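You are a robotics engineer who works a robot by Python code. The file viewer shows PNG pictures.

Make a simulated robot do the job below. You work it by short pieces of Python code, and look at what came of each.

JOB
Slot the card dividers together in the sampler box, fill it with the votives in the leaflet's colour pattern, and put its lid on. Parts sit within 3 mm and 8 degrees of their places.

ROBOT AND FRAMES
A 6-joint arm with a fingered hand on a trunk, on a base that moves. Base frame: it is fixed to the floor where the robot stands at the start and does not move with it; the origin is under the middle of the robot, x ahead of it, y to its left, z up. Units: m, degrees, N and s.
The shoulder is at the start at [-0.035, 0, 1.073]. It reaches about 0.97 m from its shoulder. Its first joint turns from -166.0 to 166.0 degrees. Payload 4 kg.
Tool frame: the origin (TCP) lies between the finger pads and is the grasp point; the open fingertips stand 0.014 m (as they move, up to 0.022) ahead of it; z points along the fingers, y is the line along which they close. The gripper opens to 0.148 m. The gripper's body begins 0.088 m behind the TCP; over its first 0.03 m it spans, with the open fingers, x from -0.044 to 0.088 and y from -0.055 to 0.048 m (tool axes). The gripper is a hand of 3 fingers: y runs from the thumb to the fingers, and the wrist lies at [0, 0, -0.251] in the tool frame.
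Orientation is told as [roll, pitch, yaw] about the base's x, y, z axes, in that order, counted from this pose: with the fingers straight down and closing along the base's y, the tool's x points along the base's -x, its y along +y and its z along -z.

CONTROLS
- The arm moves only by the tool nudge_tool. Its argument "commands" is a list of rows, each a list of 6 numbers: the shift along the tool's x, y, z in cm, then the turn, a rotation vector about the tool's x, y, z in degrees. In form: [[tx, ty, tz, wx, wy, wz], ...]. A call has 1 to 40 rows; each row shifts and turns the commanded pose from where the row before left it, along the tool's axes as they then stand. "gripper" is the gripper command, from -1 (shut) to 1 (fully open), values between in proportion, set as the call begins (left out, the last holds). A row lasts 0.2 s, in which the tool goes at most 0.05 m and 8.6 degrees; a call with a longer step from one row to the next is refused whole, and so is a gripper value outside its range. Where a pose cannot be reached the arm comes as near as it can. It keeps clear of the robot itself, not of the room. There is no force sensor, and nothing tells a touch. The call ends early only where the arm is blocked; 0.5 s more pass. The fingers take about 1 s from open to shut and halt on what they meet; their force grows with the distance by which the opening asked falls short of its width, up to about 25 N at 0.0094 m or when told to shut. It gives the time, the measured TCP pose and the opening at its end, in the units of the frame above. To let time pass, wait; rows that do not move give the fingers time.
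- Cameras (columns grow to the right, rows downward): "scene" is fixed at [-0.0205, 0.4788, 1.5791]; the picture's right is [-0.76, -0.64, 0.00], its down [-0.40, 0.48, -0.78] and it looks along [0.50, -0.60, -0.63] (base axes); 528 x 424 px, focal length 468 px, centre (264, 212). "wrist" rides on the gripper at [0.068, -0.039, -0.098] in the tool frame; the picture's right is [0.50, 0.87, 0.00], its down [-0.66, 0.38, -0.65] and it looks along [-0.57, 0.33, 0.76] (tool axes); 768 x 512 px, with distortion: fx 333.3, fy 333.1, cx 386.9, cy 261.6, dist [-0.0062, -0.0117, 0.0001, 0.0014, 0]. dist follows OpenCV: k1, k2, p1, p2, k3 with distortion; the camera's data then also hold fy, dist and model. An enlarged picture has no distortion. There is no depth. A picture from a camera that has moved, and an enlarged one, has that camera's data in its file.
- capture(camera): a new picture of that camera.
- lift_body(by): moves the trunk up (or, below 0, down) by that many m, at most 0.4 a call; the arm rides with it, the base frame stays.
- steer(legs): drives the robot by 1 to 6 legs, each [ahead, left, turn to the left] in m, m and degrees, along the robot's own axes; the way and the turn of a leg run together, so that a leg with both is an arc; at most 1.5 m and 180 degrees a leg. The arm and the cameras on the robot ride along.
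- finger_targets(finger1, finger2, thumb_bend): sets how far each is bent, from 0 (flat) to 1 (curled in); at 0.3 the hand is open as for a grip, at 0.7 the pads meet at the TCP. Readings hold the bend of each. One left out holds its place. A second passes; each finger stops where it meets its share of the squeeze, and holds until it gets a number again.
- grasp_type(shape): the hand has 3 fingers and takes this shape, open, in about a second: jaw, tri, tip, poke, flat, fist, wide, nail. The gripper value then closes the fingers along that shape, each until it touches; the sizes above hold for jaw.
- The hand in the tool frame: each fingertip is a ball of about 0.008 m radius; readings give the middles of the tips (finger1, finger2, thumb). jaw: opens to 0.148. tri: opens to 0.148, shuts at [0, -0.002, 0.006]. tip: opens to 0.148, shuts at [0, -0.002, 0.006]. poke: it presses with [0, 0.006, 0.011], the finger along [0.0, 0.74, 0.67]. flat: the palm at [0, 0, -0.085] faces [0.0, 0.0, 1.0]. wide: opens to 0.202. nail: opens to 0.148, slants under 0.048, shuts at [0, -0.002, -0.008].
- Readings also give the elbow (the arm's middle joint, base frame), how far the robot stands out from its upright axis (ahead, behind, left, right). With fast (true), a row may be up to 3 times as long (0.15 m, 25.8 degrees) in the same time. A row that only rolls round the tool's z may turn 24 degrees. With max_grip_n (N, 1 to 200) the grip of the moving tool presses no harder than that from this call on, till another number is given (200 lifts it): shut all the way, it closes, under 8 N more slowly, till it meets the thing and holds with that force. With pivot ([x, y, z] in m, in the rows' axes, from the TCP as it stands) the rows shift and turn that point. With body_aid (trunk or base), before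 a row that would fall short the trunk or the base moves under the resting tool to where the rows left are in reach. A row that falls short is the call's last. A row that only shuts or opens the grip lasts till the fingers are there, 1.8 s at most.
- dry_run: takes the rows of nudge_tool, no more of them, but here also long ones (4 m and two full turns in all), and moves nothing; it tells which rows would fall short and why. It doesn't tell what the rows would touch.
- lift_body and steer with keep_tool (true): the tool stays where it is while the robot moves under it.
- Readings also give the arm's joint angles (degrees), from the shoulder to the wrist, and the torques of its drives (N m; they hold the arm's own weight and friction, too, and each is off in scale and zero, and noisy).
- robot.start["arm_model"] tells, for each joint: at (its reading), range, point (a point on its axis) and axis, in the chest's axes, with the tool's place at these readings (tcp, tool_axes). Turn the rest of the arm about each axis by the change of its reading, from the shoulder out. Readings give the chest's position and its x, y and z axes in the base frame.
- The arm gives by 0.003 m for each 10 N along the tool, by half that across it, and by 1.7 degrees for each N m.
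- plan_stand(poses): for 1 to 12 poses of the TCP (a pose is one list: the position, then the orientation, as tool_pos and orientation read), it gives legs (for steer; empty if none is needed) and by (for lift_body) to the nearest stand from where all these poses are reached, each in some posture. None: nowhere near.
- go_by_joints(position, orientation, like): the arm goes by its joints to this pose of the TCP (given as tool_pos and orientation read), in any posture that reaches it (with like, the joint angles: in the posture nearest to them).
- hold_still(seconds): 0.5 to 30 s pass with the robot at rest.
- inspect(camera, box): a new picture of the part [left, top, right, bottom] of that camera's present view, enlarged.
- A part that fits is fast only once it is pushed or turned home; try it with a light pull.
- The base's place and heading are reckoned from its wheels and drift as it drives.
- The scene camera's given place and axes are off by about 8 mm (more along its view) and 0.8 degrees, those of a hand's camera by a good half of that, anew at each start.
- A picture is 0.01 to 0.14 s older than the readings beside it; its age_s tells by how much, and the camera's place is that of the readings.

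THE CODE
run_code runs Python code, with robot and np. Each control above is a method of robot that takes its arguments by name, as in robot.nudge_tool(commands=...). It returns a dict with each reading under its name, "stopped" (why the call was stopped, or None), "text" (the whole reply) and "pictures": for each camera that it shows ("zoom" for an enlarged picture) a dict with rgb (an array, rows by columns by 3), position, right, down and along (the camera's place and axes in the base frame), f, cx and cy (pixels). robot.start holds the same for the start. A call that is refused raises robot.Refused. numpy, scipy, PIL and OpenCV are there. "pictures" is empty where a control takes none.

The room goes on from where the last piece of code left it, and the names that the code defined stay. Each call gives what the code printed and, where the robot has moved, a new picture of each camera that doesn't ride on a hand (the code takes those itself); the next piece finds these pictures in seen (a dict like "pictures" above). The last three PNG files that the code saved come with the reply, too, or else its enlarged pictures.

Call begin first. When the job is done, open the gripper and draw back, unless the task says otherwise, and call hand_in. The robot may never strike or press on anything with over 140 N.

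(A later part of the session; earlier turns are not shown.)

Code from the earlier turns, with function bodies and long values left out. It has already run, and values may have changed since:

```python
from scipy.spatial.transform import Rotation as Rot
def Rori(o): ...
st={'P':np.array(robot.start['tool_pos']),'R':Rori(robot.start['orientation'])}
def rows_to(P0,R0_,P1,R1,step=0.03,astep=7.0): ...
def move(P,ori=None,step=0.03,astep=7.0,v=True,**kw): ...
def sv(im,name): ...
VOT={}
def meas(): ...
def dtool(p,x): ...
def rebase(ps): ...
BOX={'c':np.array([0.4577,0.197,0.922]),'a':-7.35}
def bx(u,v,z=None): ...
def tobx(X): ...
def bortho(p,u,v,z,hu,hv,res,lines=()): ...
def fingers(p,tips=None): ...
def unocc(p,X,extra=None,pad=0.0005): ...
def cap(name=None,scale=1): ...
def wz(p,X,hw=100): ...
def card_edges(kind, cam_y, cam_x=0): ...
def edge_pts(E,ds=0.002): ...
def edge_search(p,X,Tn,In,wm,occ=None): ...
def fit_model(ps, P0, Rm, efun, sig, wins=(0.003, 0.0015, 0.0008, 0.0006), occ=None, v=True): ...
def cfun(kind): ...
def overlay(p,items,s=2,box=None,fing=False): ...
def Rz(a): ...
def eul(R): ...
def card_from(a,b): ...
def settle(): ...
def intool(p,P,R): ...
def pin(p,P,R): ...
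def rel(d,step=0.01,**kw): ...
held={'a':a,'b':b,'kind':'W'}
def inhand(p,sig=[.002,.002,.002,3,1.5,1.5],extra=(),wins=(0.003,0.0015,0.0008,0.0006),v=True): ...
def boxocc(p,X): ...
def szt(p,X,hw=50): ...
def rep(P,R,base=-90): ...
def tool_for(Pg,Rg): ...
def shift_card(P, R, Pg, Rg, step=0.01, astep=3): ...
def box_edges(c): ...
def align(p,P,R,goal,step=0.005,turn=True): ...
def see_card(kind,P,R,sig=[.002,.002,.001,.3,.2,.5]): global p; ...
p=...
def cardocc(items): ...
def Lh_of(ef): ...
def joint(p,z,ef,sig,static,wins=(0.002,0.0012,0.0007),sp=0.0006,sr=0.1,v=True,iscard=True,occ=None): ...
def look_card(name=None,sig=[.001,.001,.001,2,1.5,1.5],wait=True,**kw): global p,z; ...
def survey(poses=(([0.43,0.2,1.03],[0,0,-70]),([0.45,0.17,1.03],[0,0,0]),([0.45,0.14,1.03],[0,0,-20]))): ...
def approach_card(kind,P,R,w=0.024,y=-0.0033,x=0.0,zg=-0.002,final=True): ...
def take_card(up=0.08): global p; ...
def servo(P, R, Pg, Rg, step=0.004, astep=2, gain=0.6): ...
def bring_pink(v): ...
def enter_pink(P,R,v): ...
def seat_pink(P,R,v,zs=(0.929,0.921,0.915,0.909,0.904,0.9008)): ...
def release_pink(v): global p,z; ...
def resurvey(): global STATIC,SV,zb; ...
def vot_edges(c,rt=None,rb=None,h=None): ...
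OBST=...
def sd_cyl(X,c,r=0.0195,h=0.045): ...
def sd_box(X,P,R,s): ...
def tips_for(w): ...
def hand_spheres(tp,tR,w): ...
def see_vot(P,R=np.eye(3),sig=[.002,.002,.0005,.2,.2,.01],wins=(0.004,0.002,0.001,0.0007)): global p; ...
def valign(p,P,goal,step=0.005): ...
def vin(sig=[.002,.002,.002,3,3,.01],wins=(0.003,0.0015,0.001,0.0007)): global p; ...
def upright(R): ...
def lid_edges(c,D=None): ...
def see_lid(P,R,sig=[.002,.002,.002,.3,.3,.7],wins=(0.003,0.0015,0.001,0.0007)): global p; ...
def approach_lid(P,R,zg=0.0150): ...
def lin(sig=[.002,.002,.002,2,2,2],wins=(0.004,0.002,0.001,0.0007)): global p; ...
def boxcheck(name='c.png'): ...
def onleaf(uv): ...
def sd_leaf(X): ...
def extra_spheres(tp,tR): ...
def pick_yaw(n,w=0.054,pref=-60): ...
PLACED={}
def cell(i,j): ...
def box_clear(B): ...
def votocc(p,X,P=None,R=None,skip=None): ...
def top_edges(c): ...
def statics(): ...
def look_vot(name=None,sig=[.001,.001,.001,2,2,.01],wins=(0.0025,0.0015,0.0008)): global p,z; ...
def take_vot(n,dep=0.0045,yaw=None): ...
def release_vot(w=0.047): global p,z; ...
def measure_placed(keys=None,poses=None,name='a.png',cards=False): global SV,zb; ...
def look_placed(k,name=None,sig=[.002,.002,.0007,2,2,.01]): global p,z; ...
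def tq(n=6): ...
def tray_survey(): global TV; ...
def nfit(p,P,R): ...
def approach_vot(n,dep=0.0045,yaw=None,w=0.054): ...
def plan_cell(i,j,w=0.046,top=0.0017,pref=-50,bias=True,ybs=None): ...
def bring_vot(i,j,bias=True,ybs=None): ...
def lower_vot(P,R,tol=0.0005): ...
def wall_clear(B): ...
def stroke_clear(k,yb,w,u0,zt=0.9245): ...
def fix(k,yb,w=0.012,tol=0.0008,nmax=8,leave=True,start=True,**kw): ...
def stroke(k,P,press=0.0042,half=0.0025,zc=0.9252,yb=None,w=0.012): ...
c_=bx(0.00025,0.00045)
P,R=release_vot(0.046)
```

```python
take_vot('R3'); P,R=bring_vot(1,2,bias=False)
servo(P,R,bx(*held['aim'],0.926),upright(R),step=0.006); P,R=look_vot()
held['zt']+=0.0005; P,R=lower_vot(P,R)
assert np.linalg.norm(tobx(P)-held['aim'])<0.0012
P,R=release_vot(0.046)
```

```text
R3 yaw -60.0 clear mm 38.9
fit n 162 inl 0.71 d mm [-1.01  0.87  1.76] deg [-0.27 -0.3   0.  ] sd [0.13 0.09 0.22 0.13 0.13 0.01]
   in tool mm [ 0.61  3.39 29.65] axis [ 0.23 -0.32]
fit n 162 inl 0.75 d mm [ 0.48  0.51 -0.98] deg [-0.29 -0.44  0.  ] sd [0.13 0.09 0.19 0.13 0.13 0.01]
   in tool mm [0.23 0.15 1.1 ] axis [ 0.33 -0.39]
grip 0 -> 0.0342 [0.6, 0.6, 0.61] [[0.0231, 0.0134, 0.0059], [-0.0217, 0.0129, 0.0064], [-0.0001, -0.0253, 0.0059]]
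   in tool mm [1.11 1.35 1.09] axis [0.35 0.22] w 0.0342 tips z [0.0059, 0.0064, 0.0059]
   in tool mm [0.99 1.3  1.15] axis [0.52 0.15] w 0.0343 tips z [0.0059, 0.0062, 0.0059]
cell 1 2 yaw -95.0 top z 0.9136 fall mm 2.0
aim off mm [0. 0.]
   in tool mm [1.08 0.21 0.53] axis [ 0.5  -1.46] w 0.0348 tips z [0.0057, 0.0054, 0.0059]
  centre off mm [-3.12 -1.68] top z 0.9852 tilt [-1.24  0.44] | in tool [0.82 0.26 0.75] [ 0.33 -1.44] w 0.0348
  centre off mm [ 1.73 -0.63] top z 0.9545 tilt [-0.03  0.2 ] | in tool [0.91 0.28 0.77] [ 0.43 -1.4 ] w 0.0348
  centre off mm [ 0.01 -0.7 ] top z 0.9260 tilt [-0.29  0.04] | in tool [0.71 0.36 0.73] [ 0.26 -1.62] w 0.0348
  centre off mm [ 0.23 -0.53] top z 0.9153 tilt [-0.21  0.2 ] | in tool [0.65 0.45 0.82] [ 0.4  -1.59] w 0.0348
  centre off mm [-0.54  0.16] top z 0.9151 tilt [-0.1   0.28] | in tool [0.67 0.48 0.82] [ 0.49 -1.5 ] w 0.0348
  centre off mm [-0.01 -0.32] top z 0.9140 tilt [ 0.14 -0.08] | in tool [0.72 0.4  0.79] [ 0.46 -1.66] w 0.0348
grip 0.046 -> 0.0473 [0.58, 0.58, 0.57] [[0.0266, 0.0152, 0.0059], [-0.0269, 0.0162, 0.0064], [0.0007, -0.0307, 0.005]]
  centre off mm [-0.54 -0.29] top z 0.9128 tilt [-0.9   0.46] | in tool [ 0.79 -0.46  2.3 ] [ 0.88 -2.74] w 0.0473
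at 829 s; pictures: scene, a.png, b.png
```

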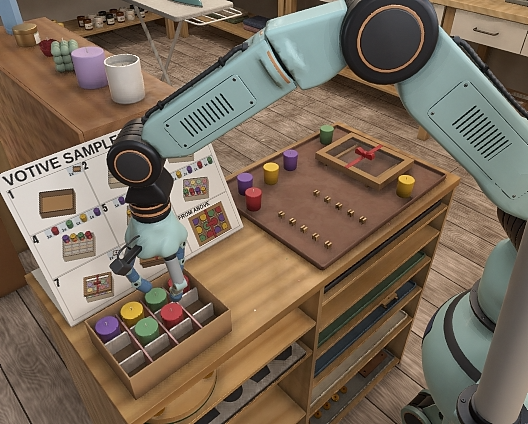

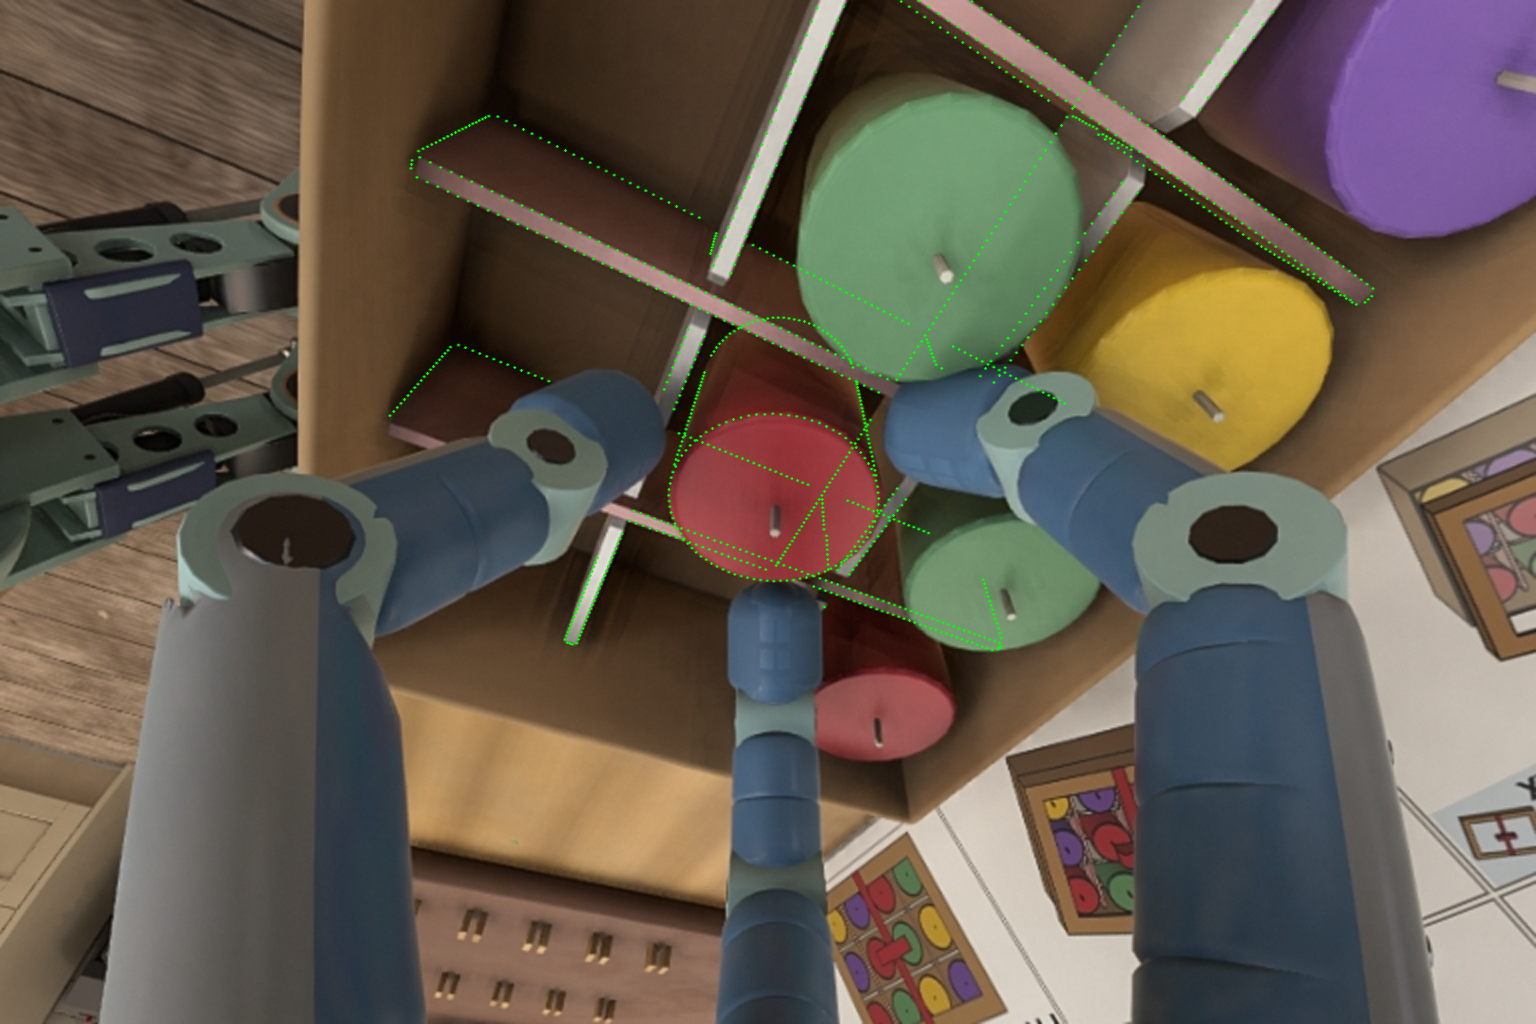

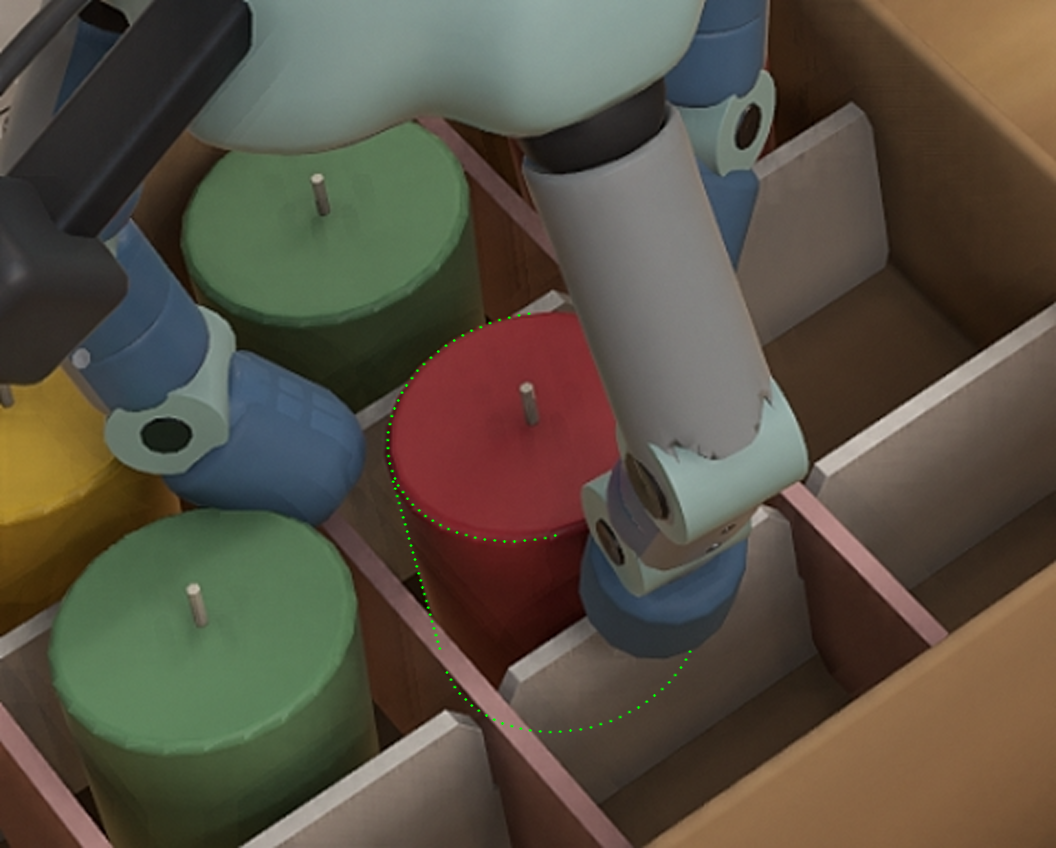

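```python
BIAS=np.array([0,-0.002])
take_vot('Y1'); P,R=bring_vot(1,0); held['zt']+=0.0005; P,R=lower_vot(P,R)
```

```text
Y1 yaw -60.0 clear mm 13.3
fit n 162 inl 0.78 d mm [-0.19  1.35  1.55] deg [-0.1  -0.52  0.  ] sd [0.13 0.09 0.19 0.13 0.14 0.01]
   in tool mm [ 1.31  3.93 28.55] axis [ 0.27 -0.57]
fit n 160 inl 0.74 d mm [-0.06 -1.01  0.19] deg [-0.24 -0.44  0.  ] sd [0.13 0.1  0.16 0.13 0.14 0.01]
   in tool mm [-0.1   0.26  1.41] axis [ 0.35 -0.45]
grip 0 -> 0.0373 [0.61, 0.6, 0.6] [[0.0214, 0.0121, 0.0065], [-0.0219, 0.0137, 0.0062], [0.0003, -0.0264, 0.0052]]
   in tool mm [ 1.24 -0.72  0.67] axis [ 1.22 -0.98] w 0.0371 tips z [0.0065, 0.0062, 0.0052]
   in tool mm [ 1.25 -0.73  0.62] axis [ 1.15 -1.05] w 0.0371 tips z [0.0065, 0.0062, 0.0052]
cell 1 0 yaw 0.0 top z 0.9271 fall mm 15.5
aim off mm [ 0. -2.]
   in tool mm [ 1.19 -0.72  0.36] axis [ 0.91 -1.24] w 0.0368 tips z [0.005, 0.0062, 0.0052]
  centre off mm [-3.35 -4.41] top z 0.9857 tilt [-0.81 -1.14] | in tool [ 1.09 -0.58  0.64] [ 0.88 -1.14] w 0.0368
  centre off mm [ 0.51 -1.88] top z 0.9542 tilt [-0.25  0.01] | in tool [ 1.24 -0.56  0.86] [ 1.3  -1.05] w 0.0365
  centre off mm [-0.22 -1.47] top z 0.9285 tilt [-0.79  0.49] | in tool [ 1.44 -0.34  0.86] [ 1.87 -0.57] w 0.0365
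  centre off mm [ 0.11 -2.14] top z 0.9283 tilt [-0.22  0.6 ] | in tool [ 1.52 -0.32  0.87] [ 2.01 -0.51] w 0.0365
at 855 s; pictures: scene, a.png, b.png
```

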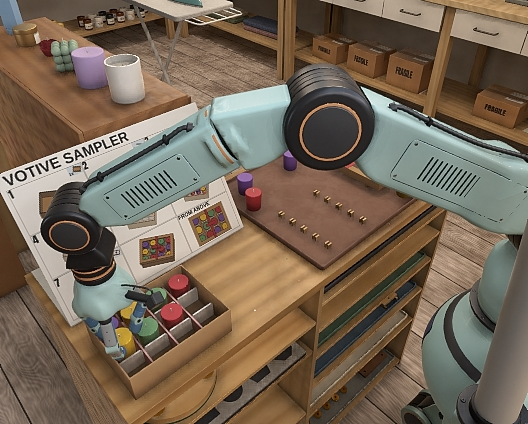

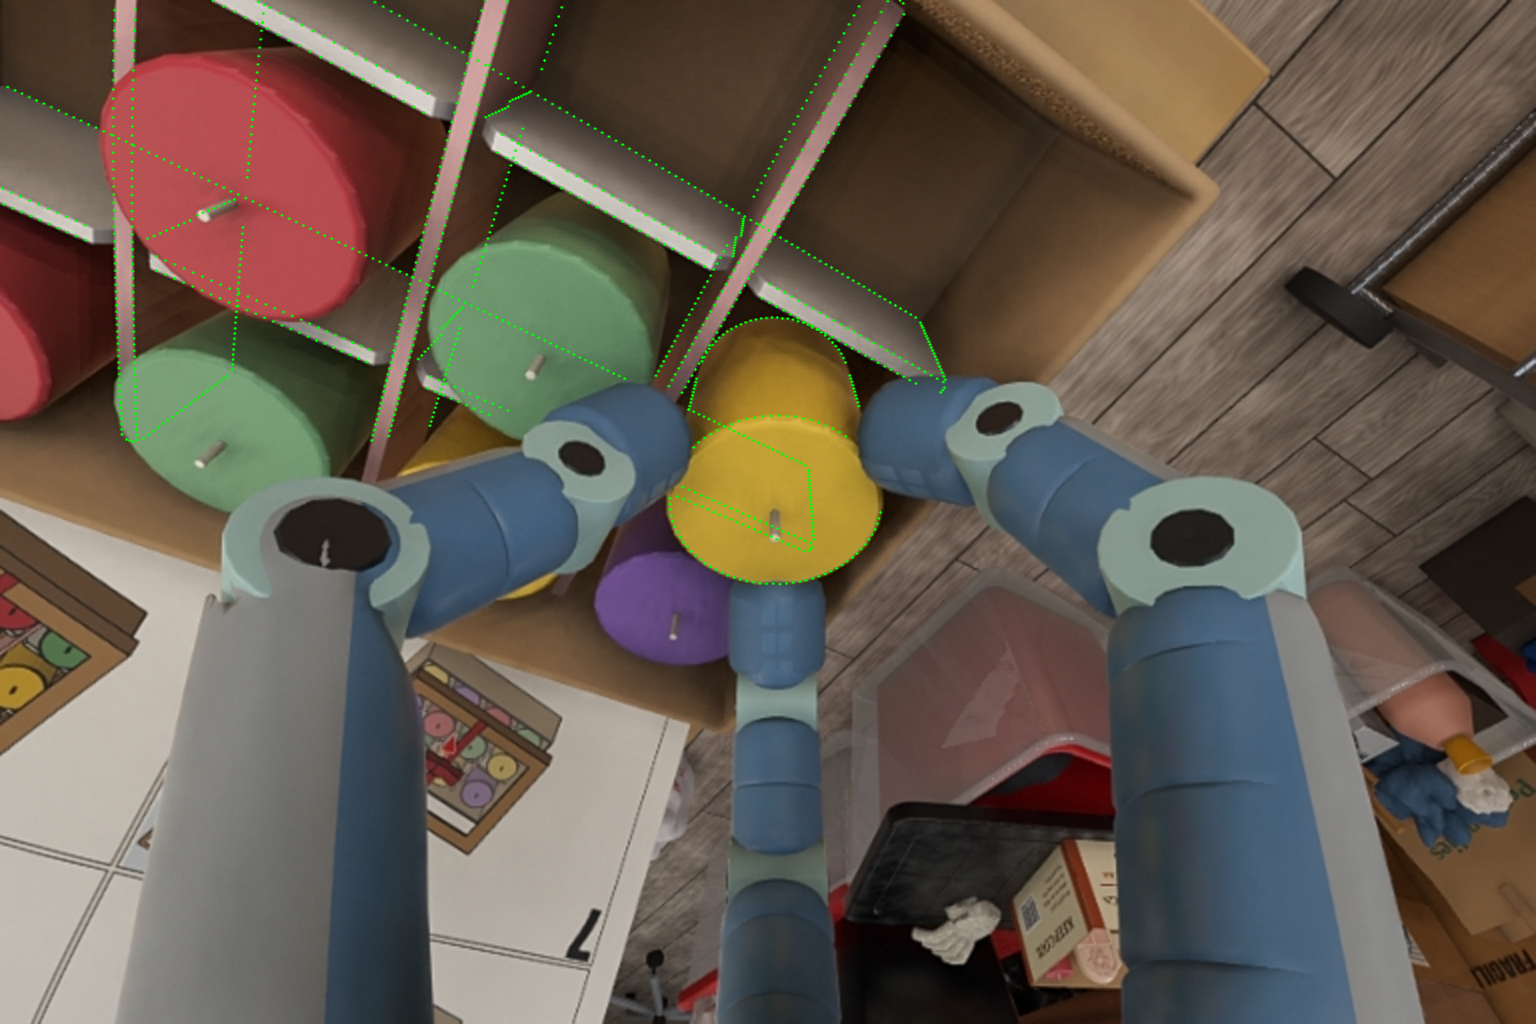

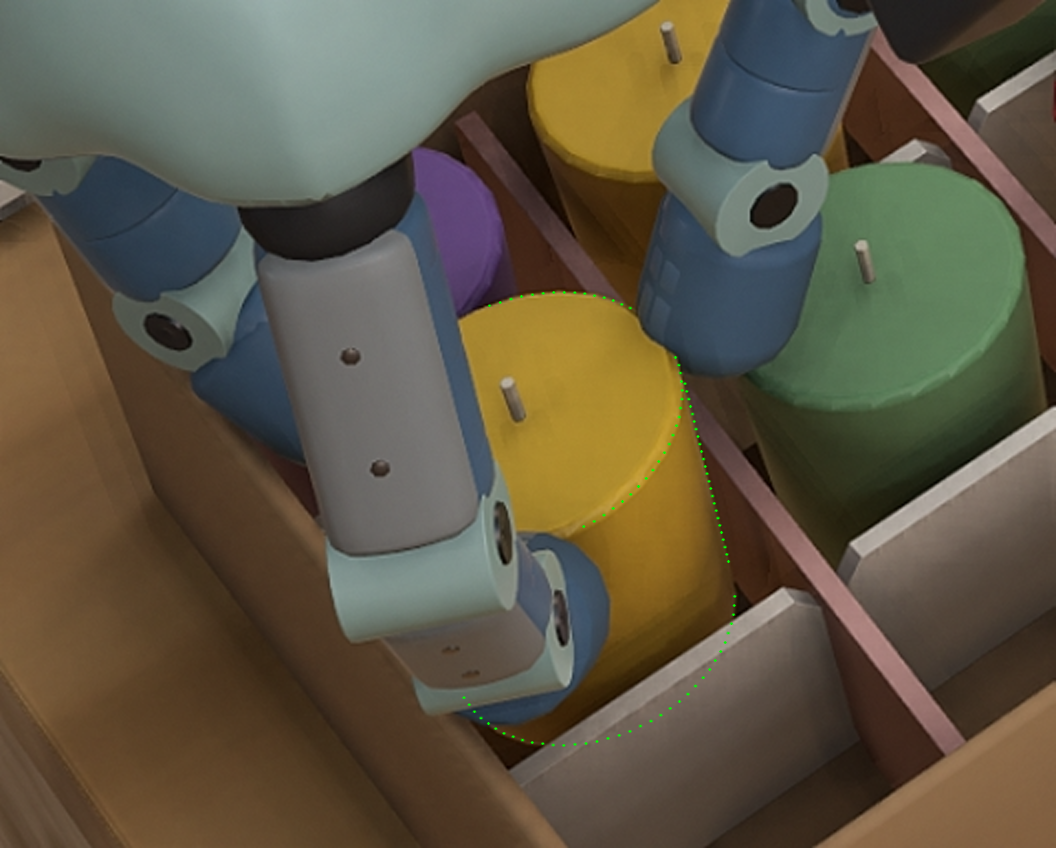

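```python
P,R=release_vot(0.045)
if np.linalg.norm(tobx(P)-cell(1,0))>0.001: P,R=fix((1,0),0,w=0.010,nmax=6,half=0.003)
```

```text
grip 0.045 -> 0.0458 [0.58, 0.58, 0.57] [[0.0263, 0.0145, 0.0056], [-0.0258, 0.0147, 0.006], [0.0002, -0.0303, 0.0064]]
  centre off mm [2.41 1.26] top z 0.9129 tilt [-0.98 -0.88] | in tool [-1.03  2.83 16.34] [ 2.74 -1.98] w 0.0458
grip 0.01 -> 0.0103 [0.68, 0.68, 0.67] [[0.0098, 0.006, 0.0049], [-0.0107, 0.006, 0.0054], [-0.0005, -0.0124, 0.0054]]
  top off mm [1.7 1. ] z 0.9130 tilt [-1.23 -0.76] | tcp off [-0.12 -0.97] z 0.9465 tips [0.0059, 0.0062, 0.0054]
 start [4.3 2.5] clear 2.9 force N 7.0
  top off mm [0.89 0.61] z 0.9129 tilt [-1.16 -0.74] | tcp off [-0.8  -0.55] z 0.9459 tips [0.0062, 0.0061, 0.0062]
 start [3.4 2.3] clear 3.1 force N 6.2
  top off mm [0.08 0.09] z 0.9132 tilt [-1.28 -0.71] | tcp off [-1.35 -0.98] z 0.9460 tips [0.0058, 0.006, 0.006]
at 884 s; pictures: scene, a.png, b.png
```

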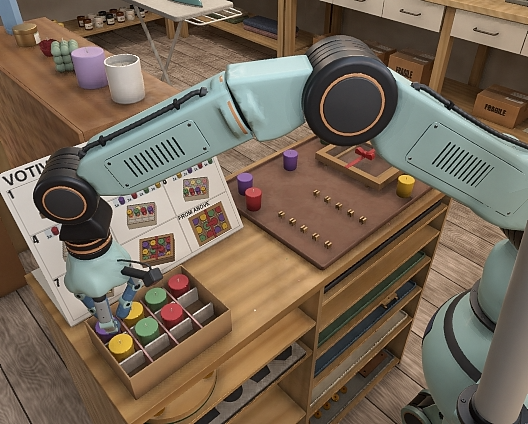

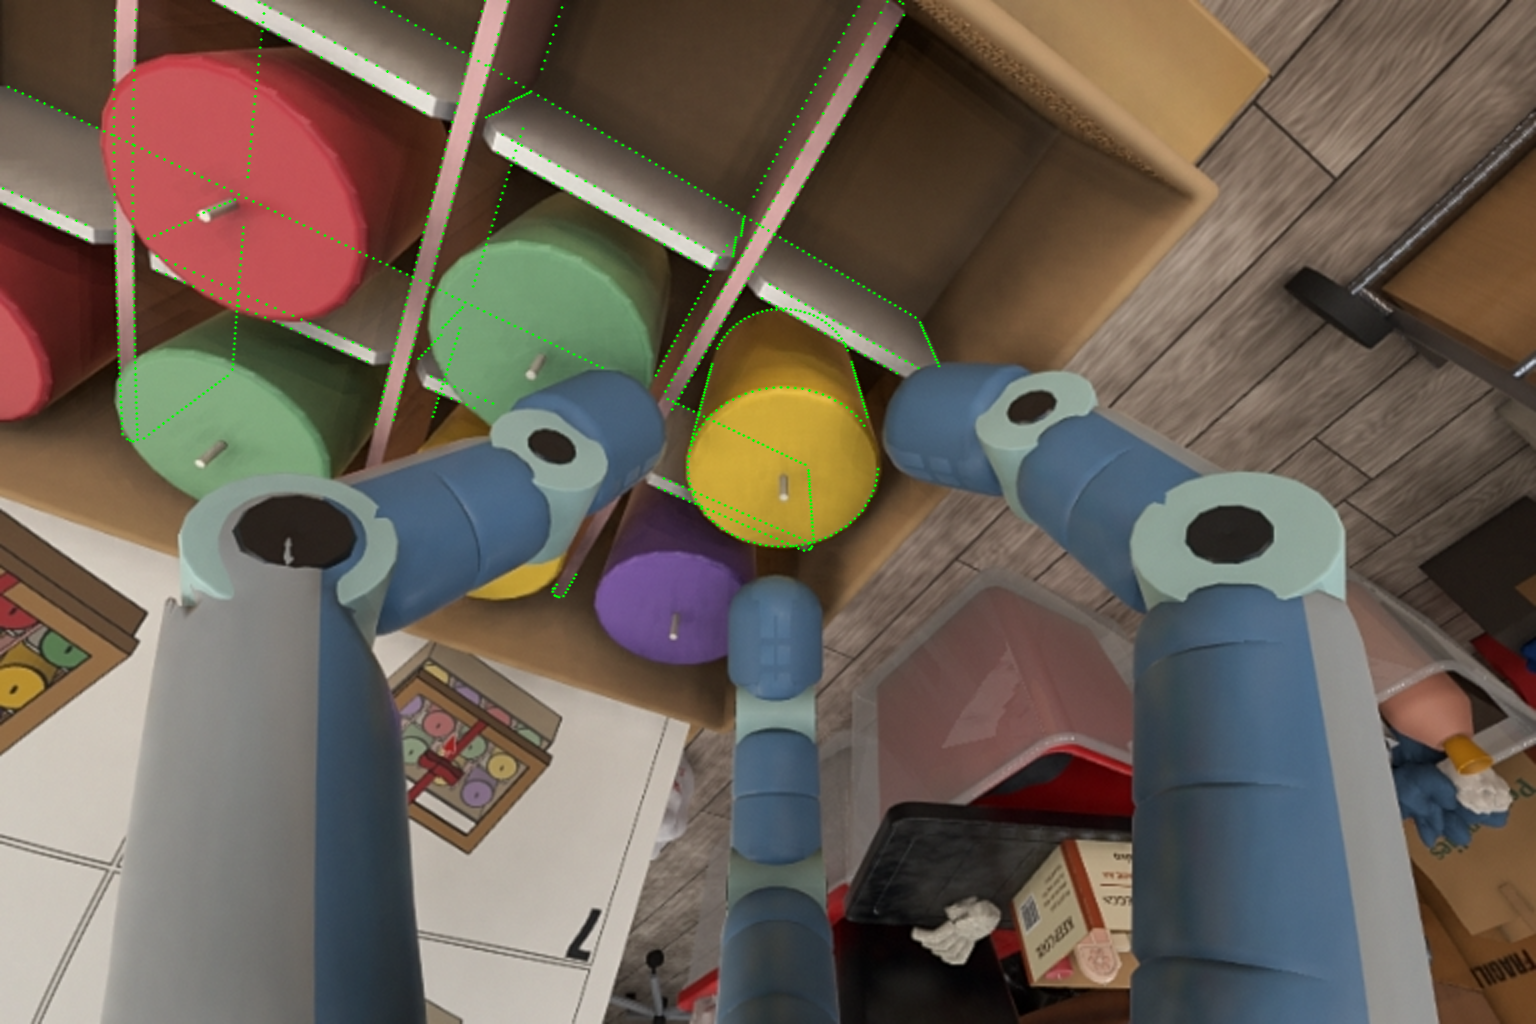

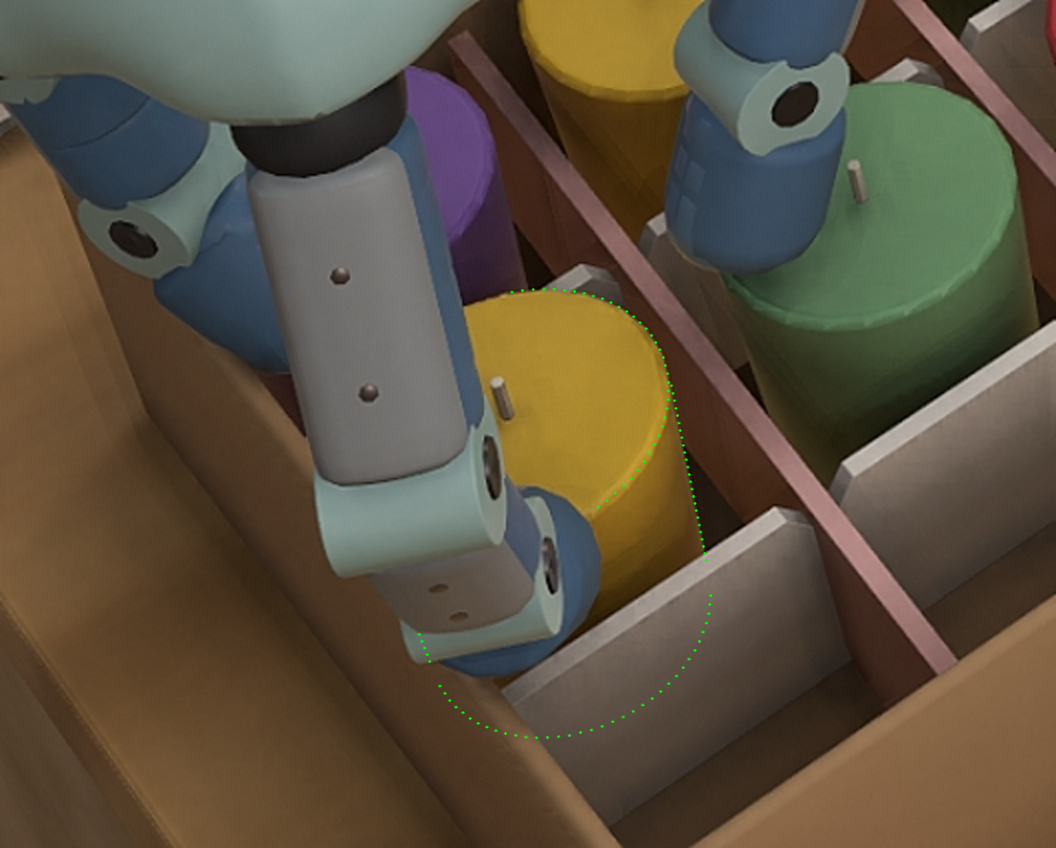

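```python
BIAS=np.array([0.0005,-0.0015])
take_vot('P2'); P,R=bring_vot(1,3); held['zt']+=0.0005; P,R=lower_vot(P,R)
assert np.linalg.norm(tobx(P)-held['aim'])<0.0012
P,R=release_vot(0.046)
```

```text
P2 yaw -60.0 clear mm 42.9
fit n 162 inl 0.86 d mm [-0.52  0.19  0.99] deg [ 0.03 -0.41  0.  ] sd [0.12 0.08 0.19 0.12 0.13 0.01]
   in tool mm [ 0.23  4.75 28.44] axis [ 0.07 -0.61]
fit n 162 inl 0.78 d mm [ 0.53  0.46 -0.54] deg [-0.03 -0.42  0.  ] sd [0.13 0.1  0.16 0.13 0.14 0.01]
   in tool mm [0.53 0.33 1.7 ] axis [ 0.14 -0.52]
grip 0 -> 0.0387 [0.61, 0.61, 0.59] [[0.0221, 0.0134, 0.0052], [-0.0221, 0.0134, 0.0054], [0.0, -0.0261, 0.005]]
   in tool mm [ 0.59 -0.25  0.7 ] axis [ 0.45 -0.77] w 0.0387 tips z [0.0052, 0.0054, 0.005]
   in tool mm [ 0.58 -0.29  0.7 ] axis [ 0.51 -0.74] w 0.0387 tips z [0.0054, 0.0054, 0.005]
cell 1 3 yaw -60.0 top z 0.9316 fall mm 20.0
aim off mm [-1.55 -0.32]
   in tool mm [ 0.93 -0.41  0.9 ] axis [ 1.97 -0.52] w 0.0375 tips z [0.0057, 0.005, 0.005]
  centre off mm [-3.81 -1.89] top z 0.9839 tilt [-0.82  1.84] | in tool [ 0.98 -0.41  0.77] [ 2.15 -0.12] w 0.0375
  centre off mm [-1.85 -1.19] top z 0.9553 tilt [-0.6  -0.12] | in tool [ 0.92 -0.55  0.93] [ 1.97 -0.2 ] w 0.0375
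  centre off mm [-2.37 -0.45] top z 0.9335 tilt [ 0.36 -1.58] | in tool [ 0.79 -0.65  0.44] [ 0.57 -0.82] w 0.0386
  centre off mm [-0.73 -0.42] top z 0.9323 tilt [-0.69  1.08] | in tool [ 1.24 -0.52  0.61] [ 1.86 -0.79] w 0.0381
  centre off mm [-1.66 -0.66] top z 0.9332 tilt [-0.16  0.1 ] | in tool [ 1.18 -0.51  0.52] [ 1.86 -0.62] w 0.0381
grip 0.046 -> 0.0458 [0.58, 0.58, 0.57] [[0.0259, 0.0163, 0.0067], [-0.0257, 0.0149, 0.006], [0.0005, -0.0305, 0.0063]]
  centre off mm [-4.61  1.44] top z 0.9127 tilt [-1.02  0.25] | in tool [ 4.05 -2.16 21.35] [ 2.44 -1.33] w 0.0458
at 916 s; pictures: scene, a.png, b.png
```

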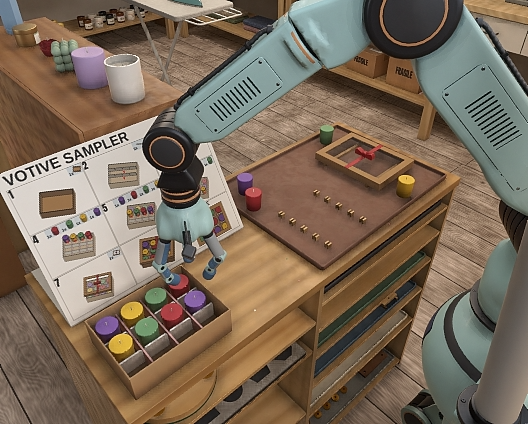

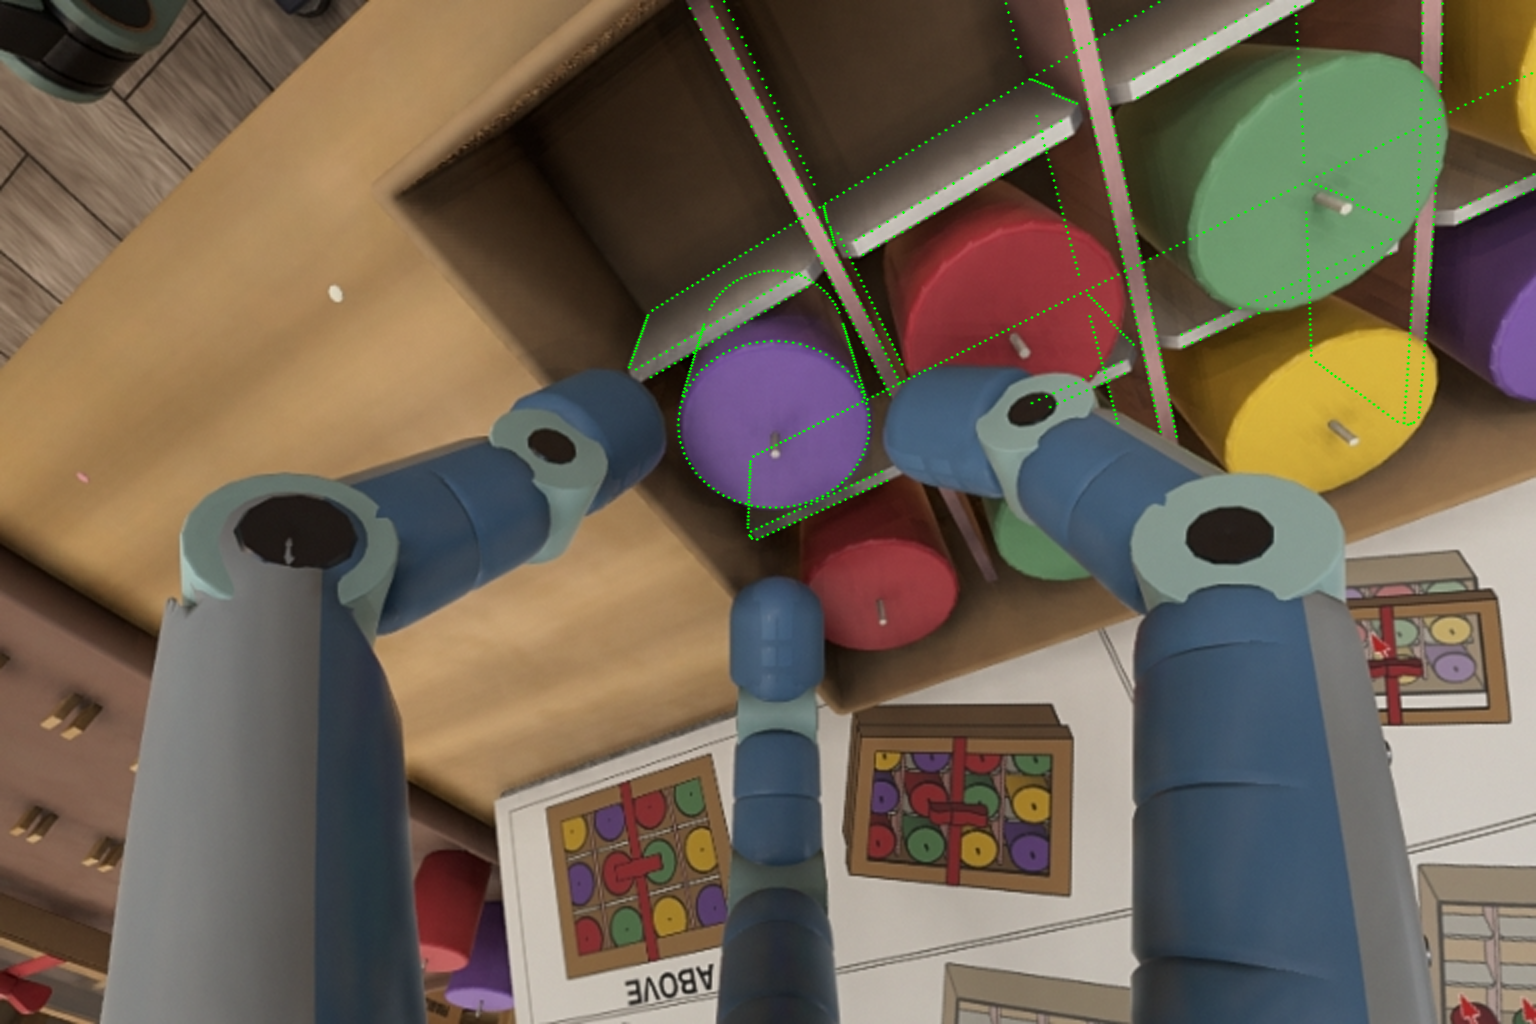

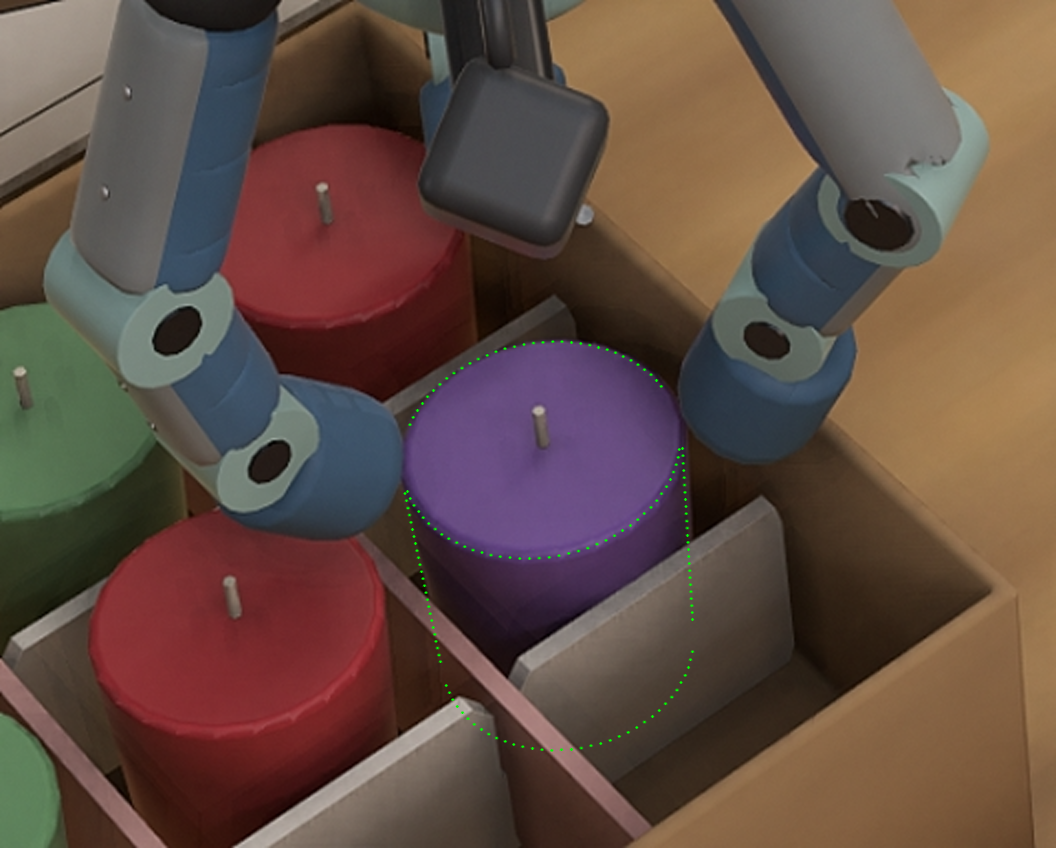

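```python
P,R=fix((1,3),-60,w=0.010,nmax=8,half=0.003)
measure_placed(poses=(([0.45,0.15,1.02],[0,0,-15]),([0.45,0.2,1.02],[0,0,-50]),([0.45,0.22,1.02],[0,0,-90])),cards=True); boxcheck()
```

```text
grip 0.01 -> 0.0106 [0.67, 0.67, 0.67] [[0.011, 0.0059, 0.0063], [-0.0107, 0.0068, 0.0058], [-0.0006, -0.0131, 0.0053]]
  top off mm [-5.17  1.71] z 0.9128 tilt [-1.01  0.25] | tcp off [-7.17 -0.77] z 0.9459 tips [0.0061, 0.0058, 0.0053]
 start [-8.   2.6] clear 5.9 force N 7.8
  top off mm [-4.56  1.27] z 0.9132 tilt [-1.19  0.22] | tcp off [-2.89  0.86] z 0.9455 tips [0.0057, 0.0055, 0.0053]
 start [-7.4  2.1] clear 5.6 force N 5.5
  top off mm [-3.34  0.68] z 0.9131 tilt [-1.09  0.37] | tcp off [-1.    0.79] z 0.9466 tips [0.0067, 0.0064, 0.0053]
 start [-6.3  1.3] clear 5.3 force N 7.0
  top off mm [-2.92  0.63] z 0.9130 tilt [-1.04  0.36] | tcp off [-1.01  0.51] z 0.9460 tips [0.0062, 0.0064, 0.0057]
 start [-5.9  1.3] clear 5.2 force N 4.8
  top off mm [-2.38  0.34] z 0.9134 tilt [-1.22  0.48] | tcp off [-0.39  0.02] z 0.9461 tips [0.0058, 0.0055, 0.0056]
 start [-5.3  0.8] clear 5.1 force N 6.9
  top off mm [-1.31  0.08] z 0.9129 tilt [-0.28 -0.  ] | tcp off [0.66 0.41] z 0.9461 tips [0.006, 0.006, 0.0057]
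 start [-4.3  0.3] clear 5.1 force N 7.2
  top off mm [-0.82  0.21] z 0.9136 tilt [-1.26  0.63] | tcp off [ 1.88 -0.6 ] z 0.9463 tips [0.0061, 0.0071, 0.0062]
 start [-3.7  0.9] clear 4.7 force N 8.5
  top off mm [0.13 0.14] z 0.9138 tilt [-1.22  0.67] | tcp off [ 1.98 -0.92] z 0.9458 tips [0.0056, 0.0061, 0.0061]
grip 0.1 -> 0.0987 [0.43, 0.43, 0.44] [[0.0499, 0.0296, 0.006], [-0.0497, 0.0296, 0.0059], [0.0002, -0.0582, 0.0062]]
loc n 92 inl 79 med 0.32 d [ 0.5   0.3  -0.18] [ 0.09 -0.05 -0.01]
loc n 133 inl 116 med 0.33 d [ 0.44 -0.3  -0.37] [-0.02 -0.01  0.01]
loc n 97 inl 76 med 0.29 d [-0.54 -0.06 -0.01] [-0.06 -0.04 -0.02]
  box u,v,z mm 25.71 -0.12 900.22  roll -0.06 pitch 0.26 yaw 0.29
  box u,v,z mm -24.41 0.37 900.43  roll 0.24 pitch -0.07 yaw 0.14
  box u,v,z mm 0.13 -0.13 900.32  roll 0.11 pitch 0.10 yaw -1.09
  box u,v,z mm -0.04 50.14 900.42  roll 0.13 pitch 0.13 yaw -1.65
  box u,v,z mm -0.05 -49.74 900.27  roll 0.16 pitch -0.03 yaw -0.43
(0, 2) off mm [ 0.78 -0.01] |0.78| z 0.9123
(0, 1) off mm [0.52 0.13] |0.54| z 0.9127
(0, 3) off mm [ 1.21 -0.86] |1.48| z 0.9121
(0, 0) off mm [ 0.53 -1.08] |1.20| z 0.9125
(1, 1) off mm [1.2 0.1] |1.20| z 0.9122
(1, 2) off mm [-0.18 -0.77] |0.79| z 0.9122
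(1, 0) off mm [ 1.09 -0.02] |1.09| z 0.9128
(1, 3) off mm [ 1.51 -0.66] |1.65| z 0.9121
at 1000 s; pictures: scene, a.png, c.png
```

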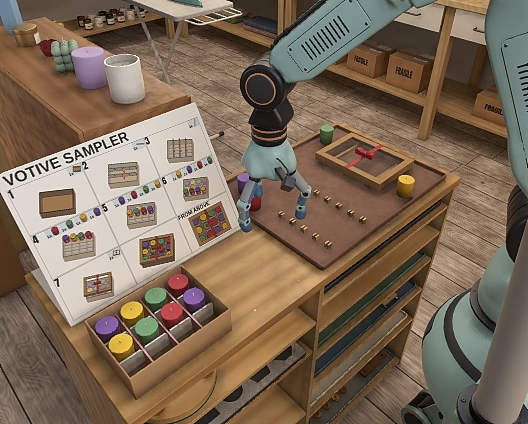

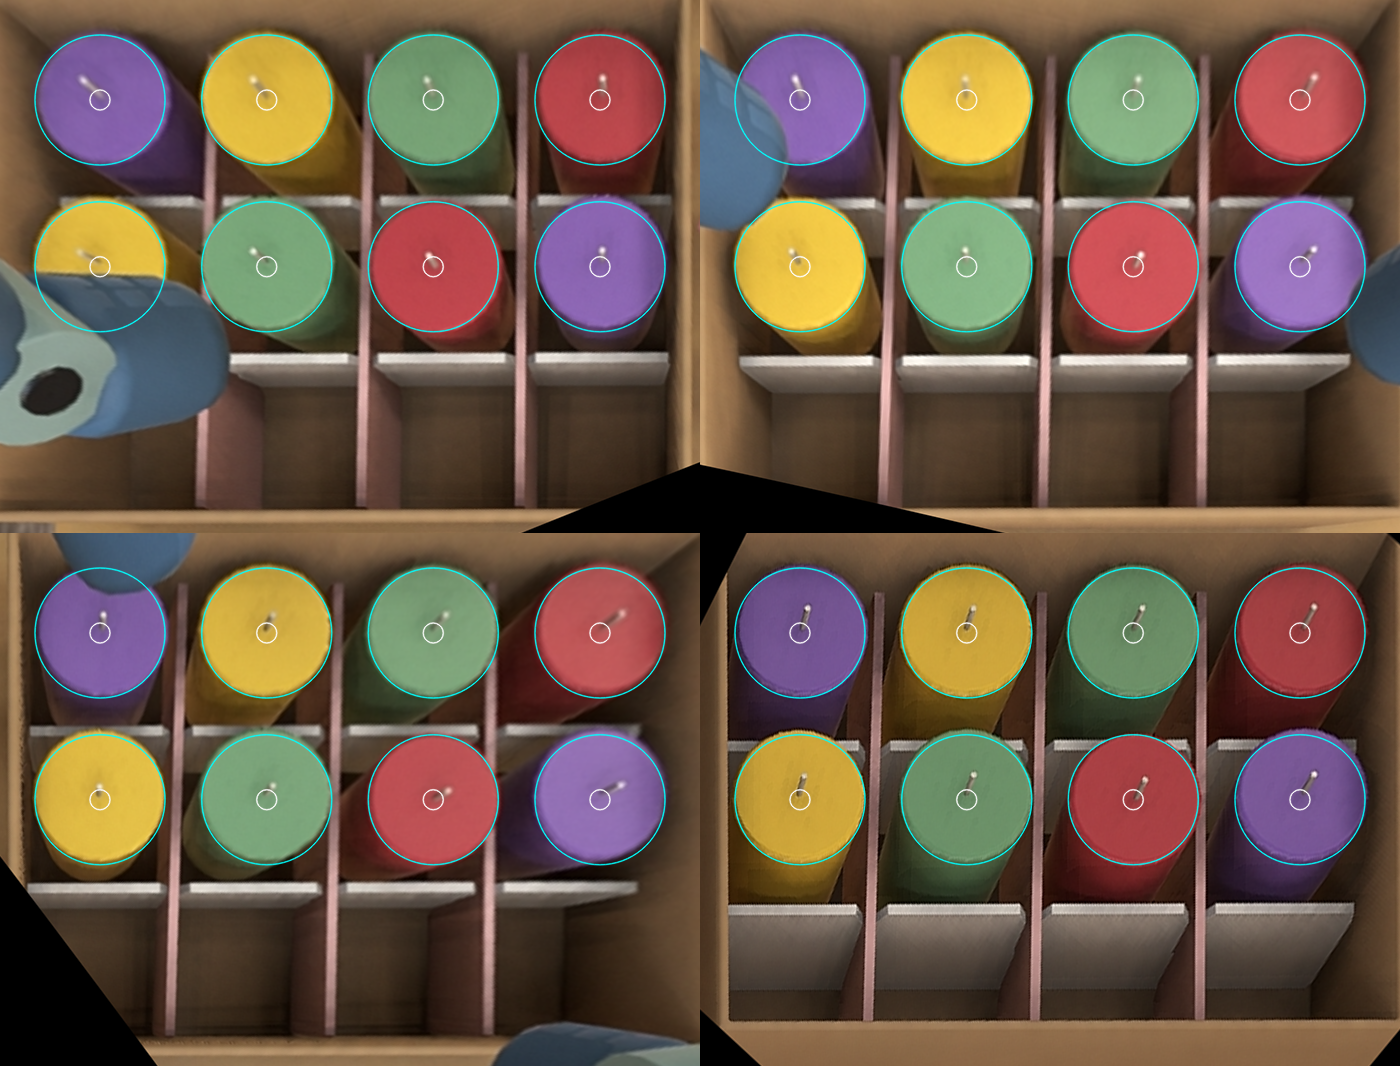

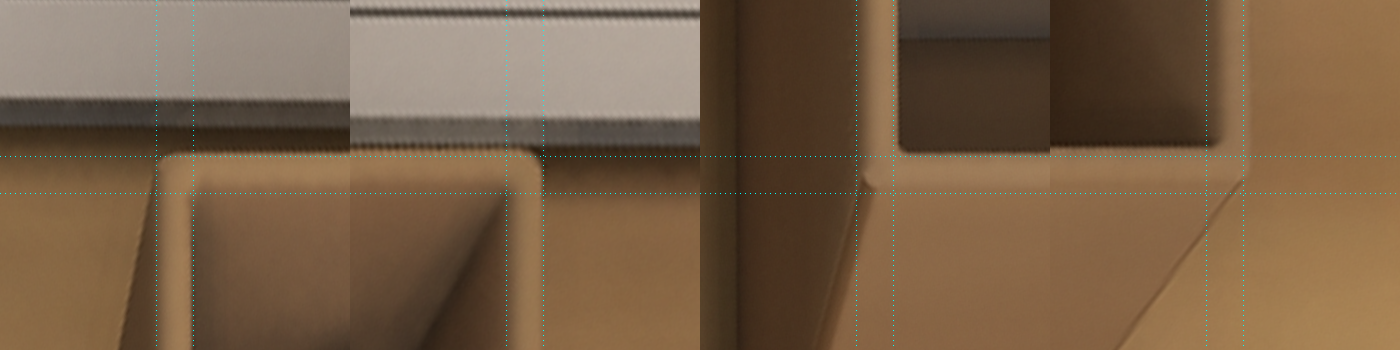

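```python
BOX['c']=bx(0.0005,-0.00027); BOX['a']+=0.16; print(BOX)
for k in PLACED: print(k,((tobx(PLACED[k])-cell(*k))*1000).round(2))
print(VOT)
```

```text
{'c': array([0.4599, 0.1971, 0.922 ]), 'a': -6.87}
(0, 2) [0.21 0.12]
(0, 1) [0.09 0.26]
(0, 3) [ 0.5  -0.73]
(0, 0) [ 0.24 -0.95]
(1, 1) [0.77 0.37]
(1, 2) [-0.75 -0.49]
(1, 0) [0.8  0.25]
(1, 3) [ 0.8  -0.39]
{'P1': array([ 0.6358, -0.2259,  0.9136]), 'R1': array([ 0.5787, -0.1917,  0.9135]), 'Y3': array([ 0.325 , -0.4743,  0.914 ]), 'G3': array([ 0.6206, -0.5641,  0.9136])}
at 1000 s; pictures: none, as the robot has not moved
```

```python
print(OBST.keys(), {k:(np.round(v[0],4),v[2]) for k,v in OBST.items()})
sh=np.array([-0.007,-0.167]); c=VOT['G3']; rd=(c[:2]-sh)/np.linalg.norm(c[:2]-sh)
ax=np.cross([0,0,-1],[*rd,0])
def tiltR(t,yaw): return Rot.from_rotvec(ax*np.radians(t)).as_matrix()@Rori([0,0,yaw])
print(tiltR(10,-60)[:,2])
for t in (8,10,12):
    for zt in (0.905,0.97):
        rows=rows_to(st['P'],st['R'],np.array([c[0],c[1],zt]),tiltR(t,-60),0.3,40)
        r=robot.dry_run(commands=rows); print(t,zt,r['text'][:300])
for yaw in range(-130,0,10):
    Rt=tiltR(10,yaw); tp=c+[0,0,-0.010]-Rt[:,2]*0.006; B=hand_spheres(tp,Rt,0.054)
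    print(yaw,{k:round(float((sd_box(B[:,:3],*o)-B[:,3]).min())*1000,1) for k,o in OBST.items() if (sd_box(B[:,:3],*o)-B[:,3]).min()<0.03})
```

```text
dict_keys(['lid']) {'lid': (array([ 0.4717, -0.5259,  0.898 ]), [0.105, 0.08, 0.03])}
[ 0.1467 -0.0929 -0.9848]
8 0.905 every row is in reach
fingertips at the last pose, as now bent (base frame): [[0.617, -0.509, 0.894], [0.666, -0.596, 0.906], [0.566, -0.596, 0.895]]
8 0.97 every row is in reach
fingertips at the last pose, as now bent (base frame): [[0.617, -0.509, 0.959], [0.666, -0.595, 0.971], [0.566, -0.596, 0.96]]
10 0.905 every row is in reach
fingertips at the last pose, as now bent (base frame): [[0.617, -0.509, 0.893], [0.666, -0.596, 0.908], [0.566, -0.596, 0.894]]
10 0.97 every row is in reach
fingertips at the last pose, as now bent (base frame): [[0.617, -0.509, 0.958], [0.666, -0.595, 0.973], [0.567, -0.596, 0.959]]
12 0.905 every row is in reach
fingertips at the last pose, as now bent (base frame): [[0.618, -0.51, 0.892], [0.666, -0.595, 0.91], [0.567, -0.596, 0.893]]
12 0.97 every row is in reach
fingertips at the last pose, as now bent (base frame): [[0.618, -0.51, 0.957], [0.666, -0.595, 0.975], [0.567, -0.596, 0.958]]
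-130 {'lid': 5.4}
-120 {'lid': 2.6}
-110 {'lid': 0.8}
-100 {'lid': 0.1}
-90 {'lid': 0.4}
-80 {'lid': 1.7}
-70 {'lid': 4.0}
-60 {'lid': 7.3}
-50 {'lid': 11.5}
-40 {'lid': 16.5}
-30 {'lid': 14.0}
-20 {'lid': 9.3}
-10 {'lid': 5.4}
at 1000 s; pictures: scene
```

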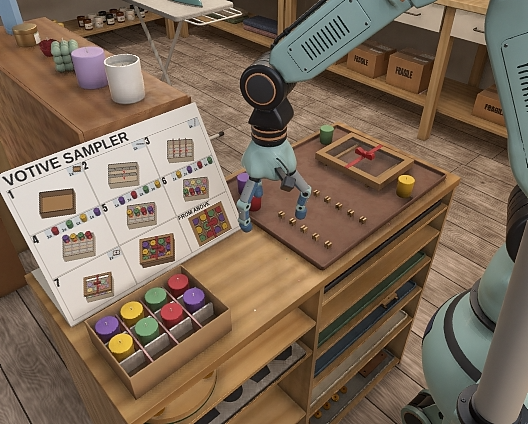

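```python
Rt=tiltR(9,-40); c=VOT['G3']
move([0.45,-0.25,1.0],[0,0,-40],gripper=0.056/0.148*2-1,v=False)
move([c[0]-0.004,c[1]+0.003,0.975],Rt,v=True)
move([c[0]-0.004,c[1]+0.003,0.945],step=0.015,v=False)
P,R=see_vot(c,sig=[.003,.003,.0005,.2,.2,.01]); print(P,nfit(p,P,R)); sv(overlay(p,[(P,R,vot_edges)]),'a.png')
```

```text
t 1004.9 pos [0.6116, -0.5633, 0.9738] ori [1.3, -8.6, -40.3] w 0.054 J [25.7, 58.6, 0.0, 41.0, 3.1, 66.2, -83.6] stop None
   err mm [-4.9591 -2.1956 -1.2   ]
fit n 162 inl 0.74 d mm [-0.    0.12  0.31] deg [ 0.04 -0.57  0.  ] sd [0.16 0.08 0.19 0.13 0.15 0.01]
   in tool mm [-1.89  2.95 30.4 ] axis [-8.23  0.84]
[ 0.6206 -0.564   0.9139] 162
at 1006 s; pictures: scene, a.png
```

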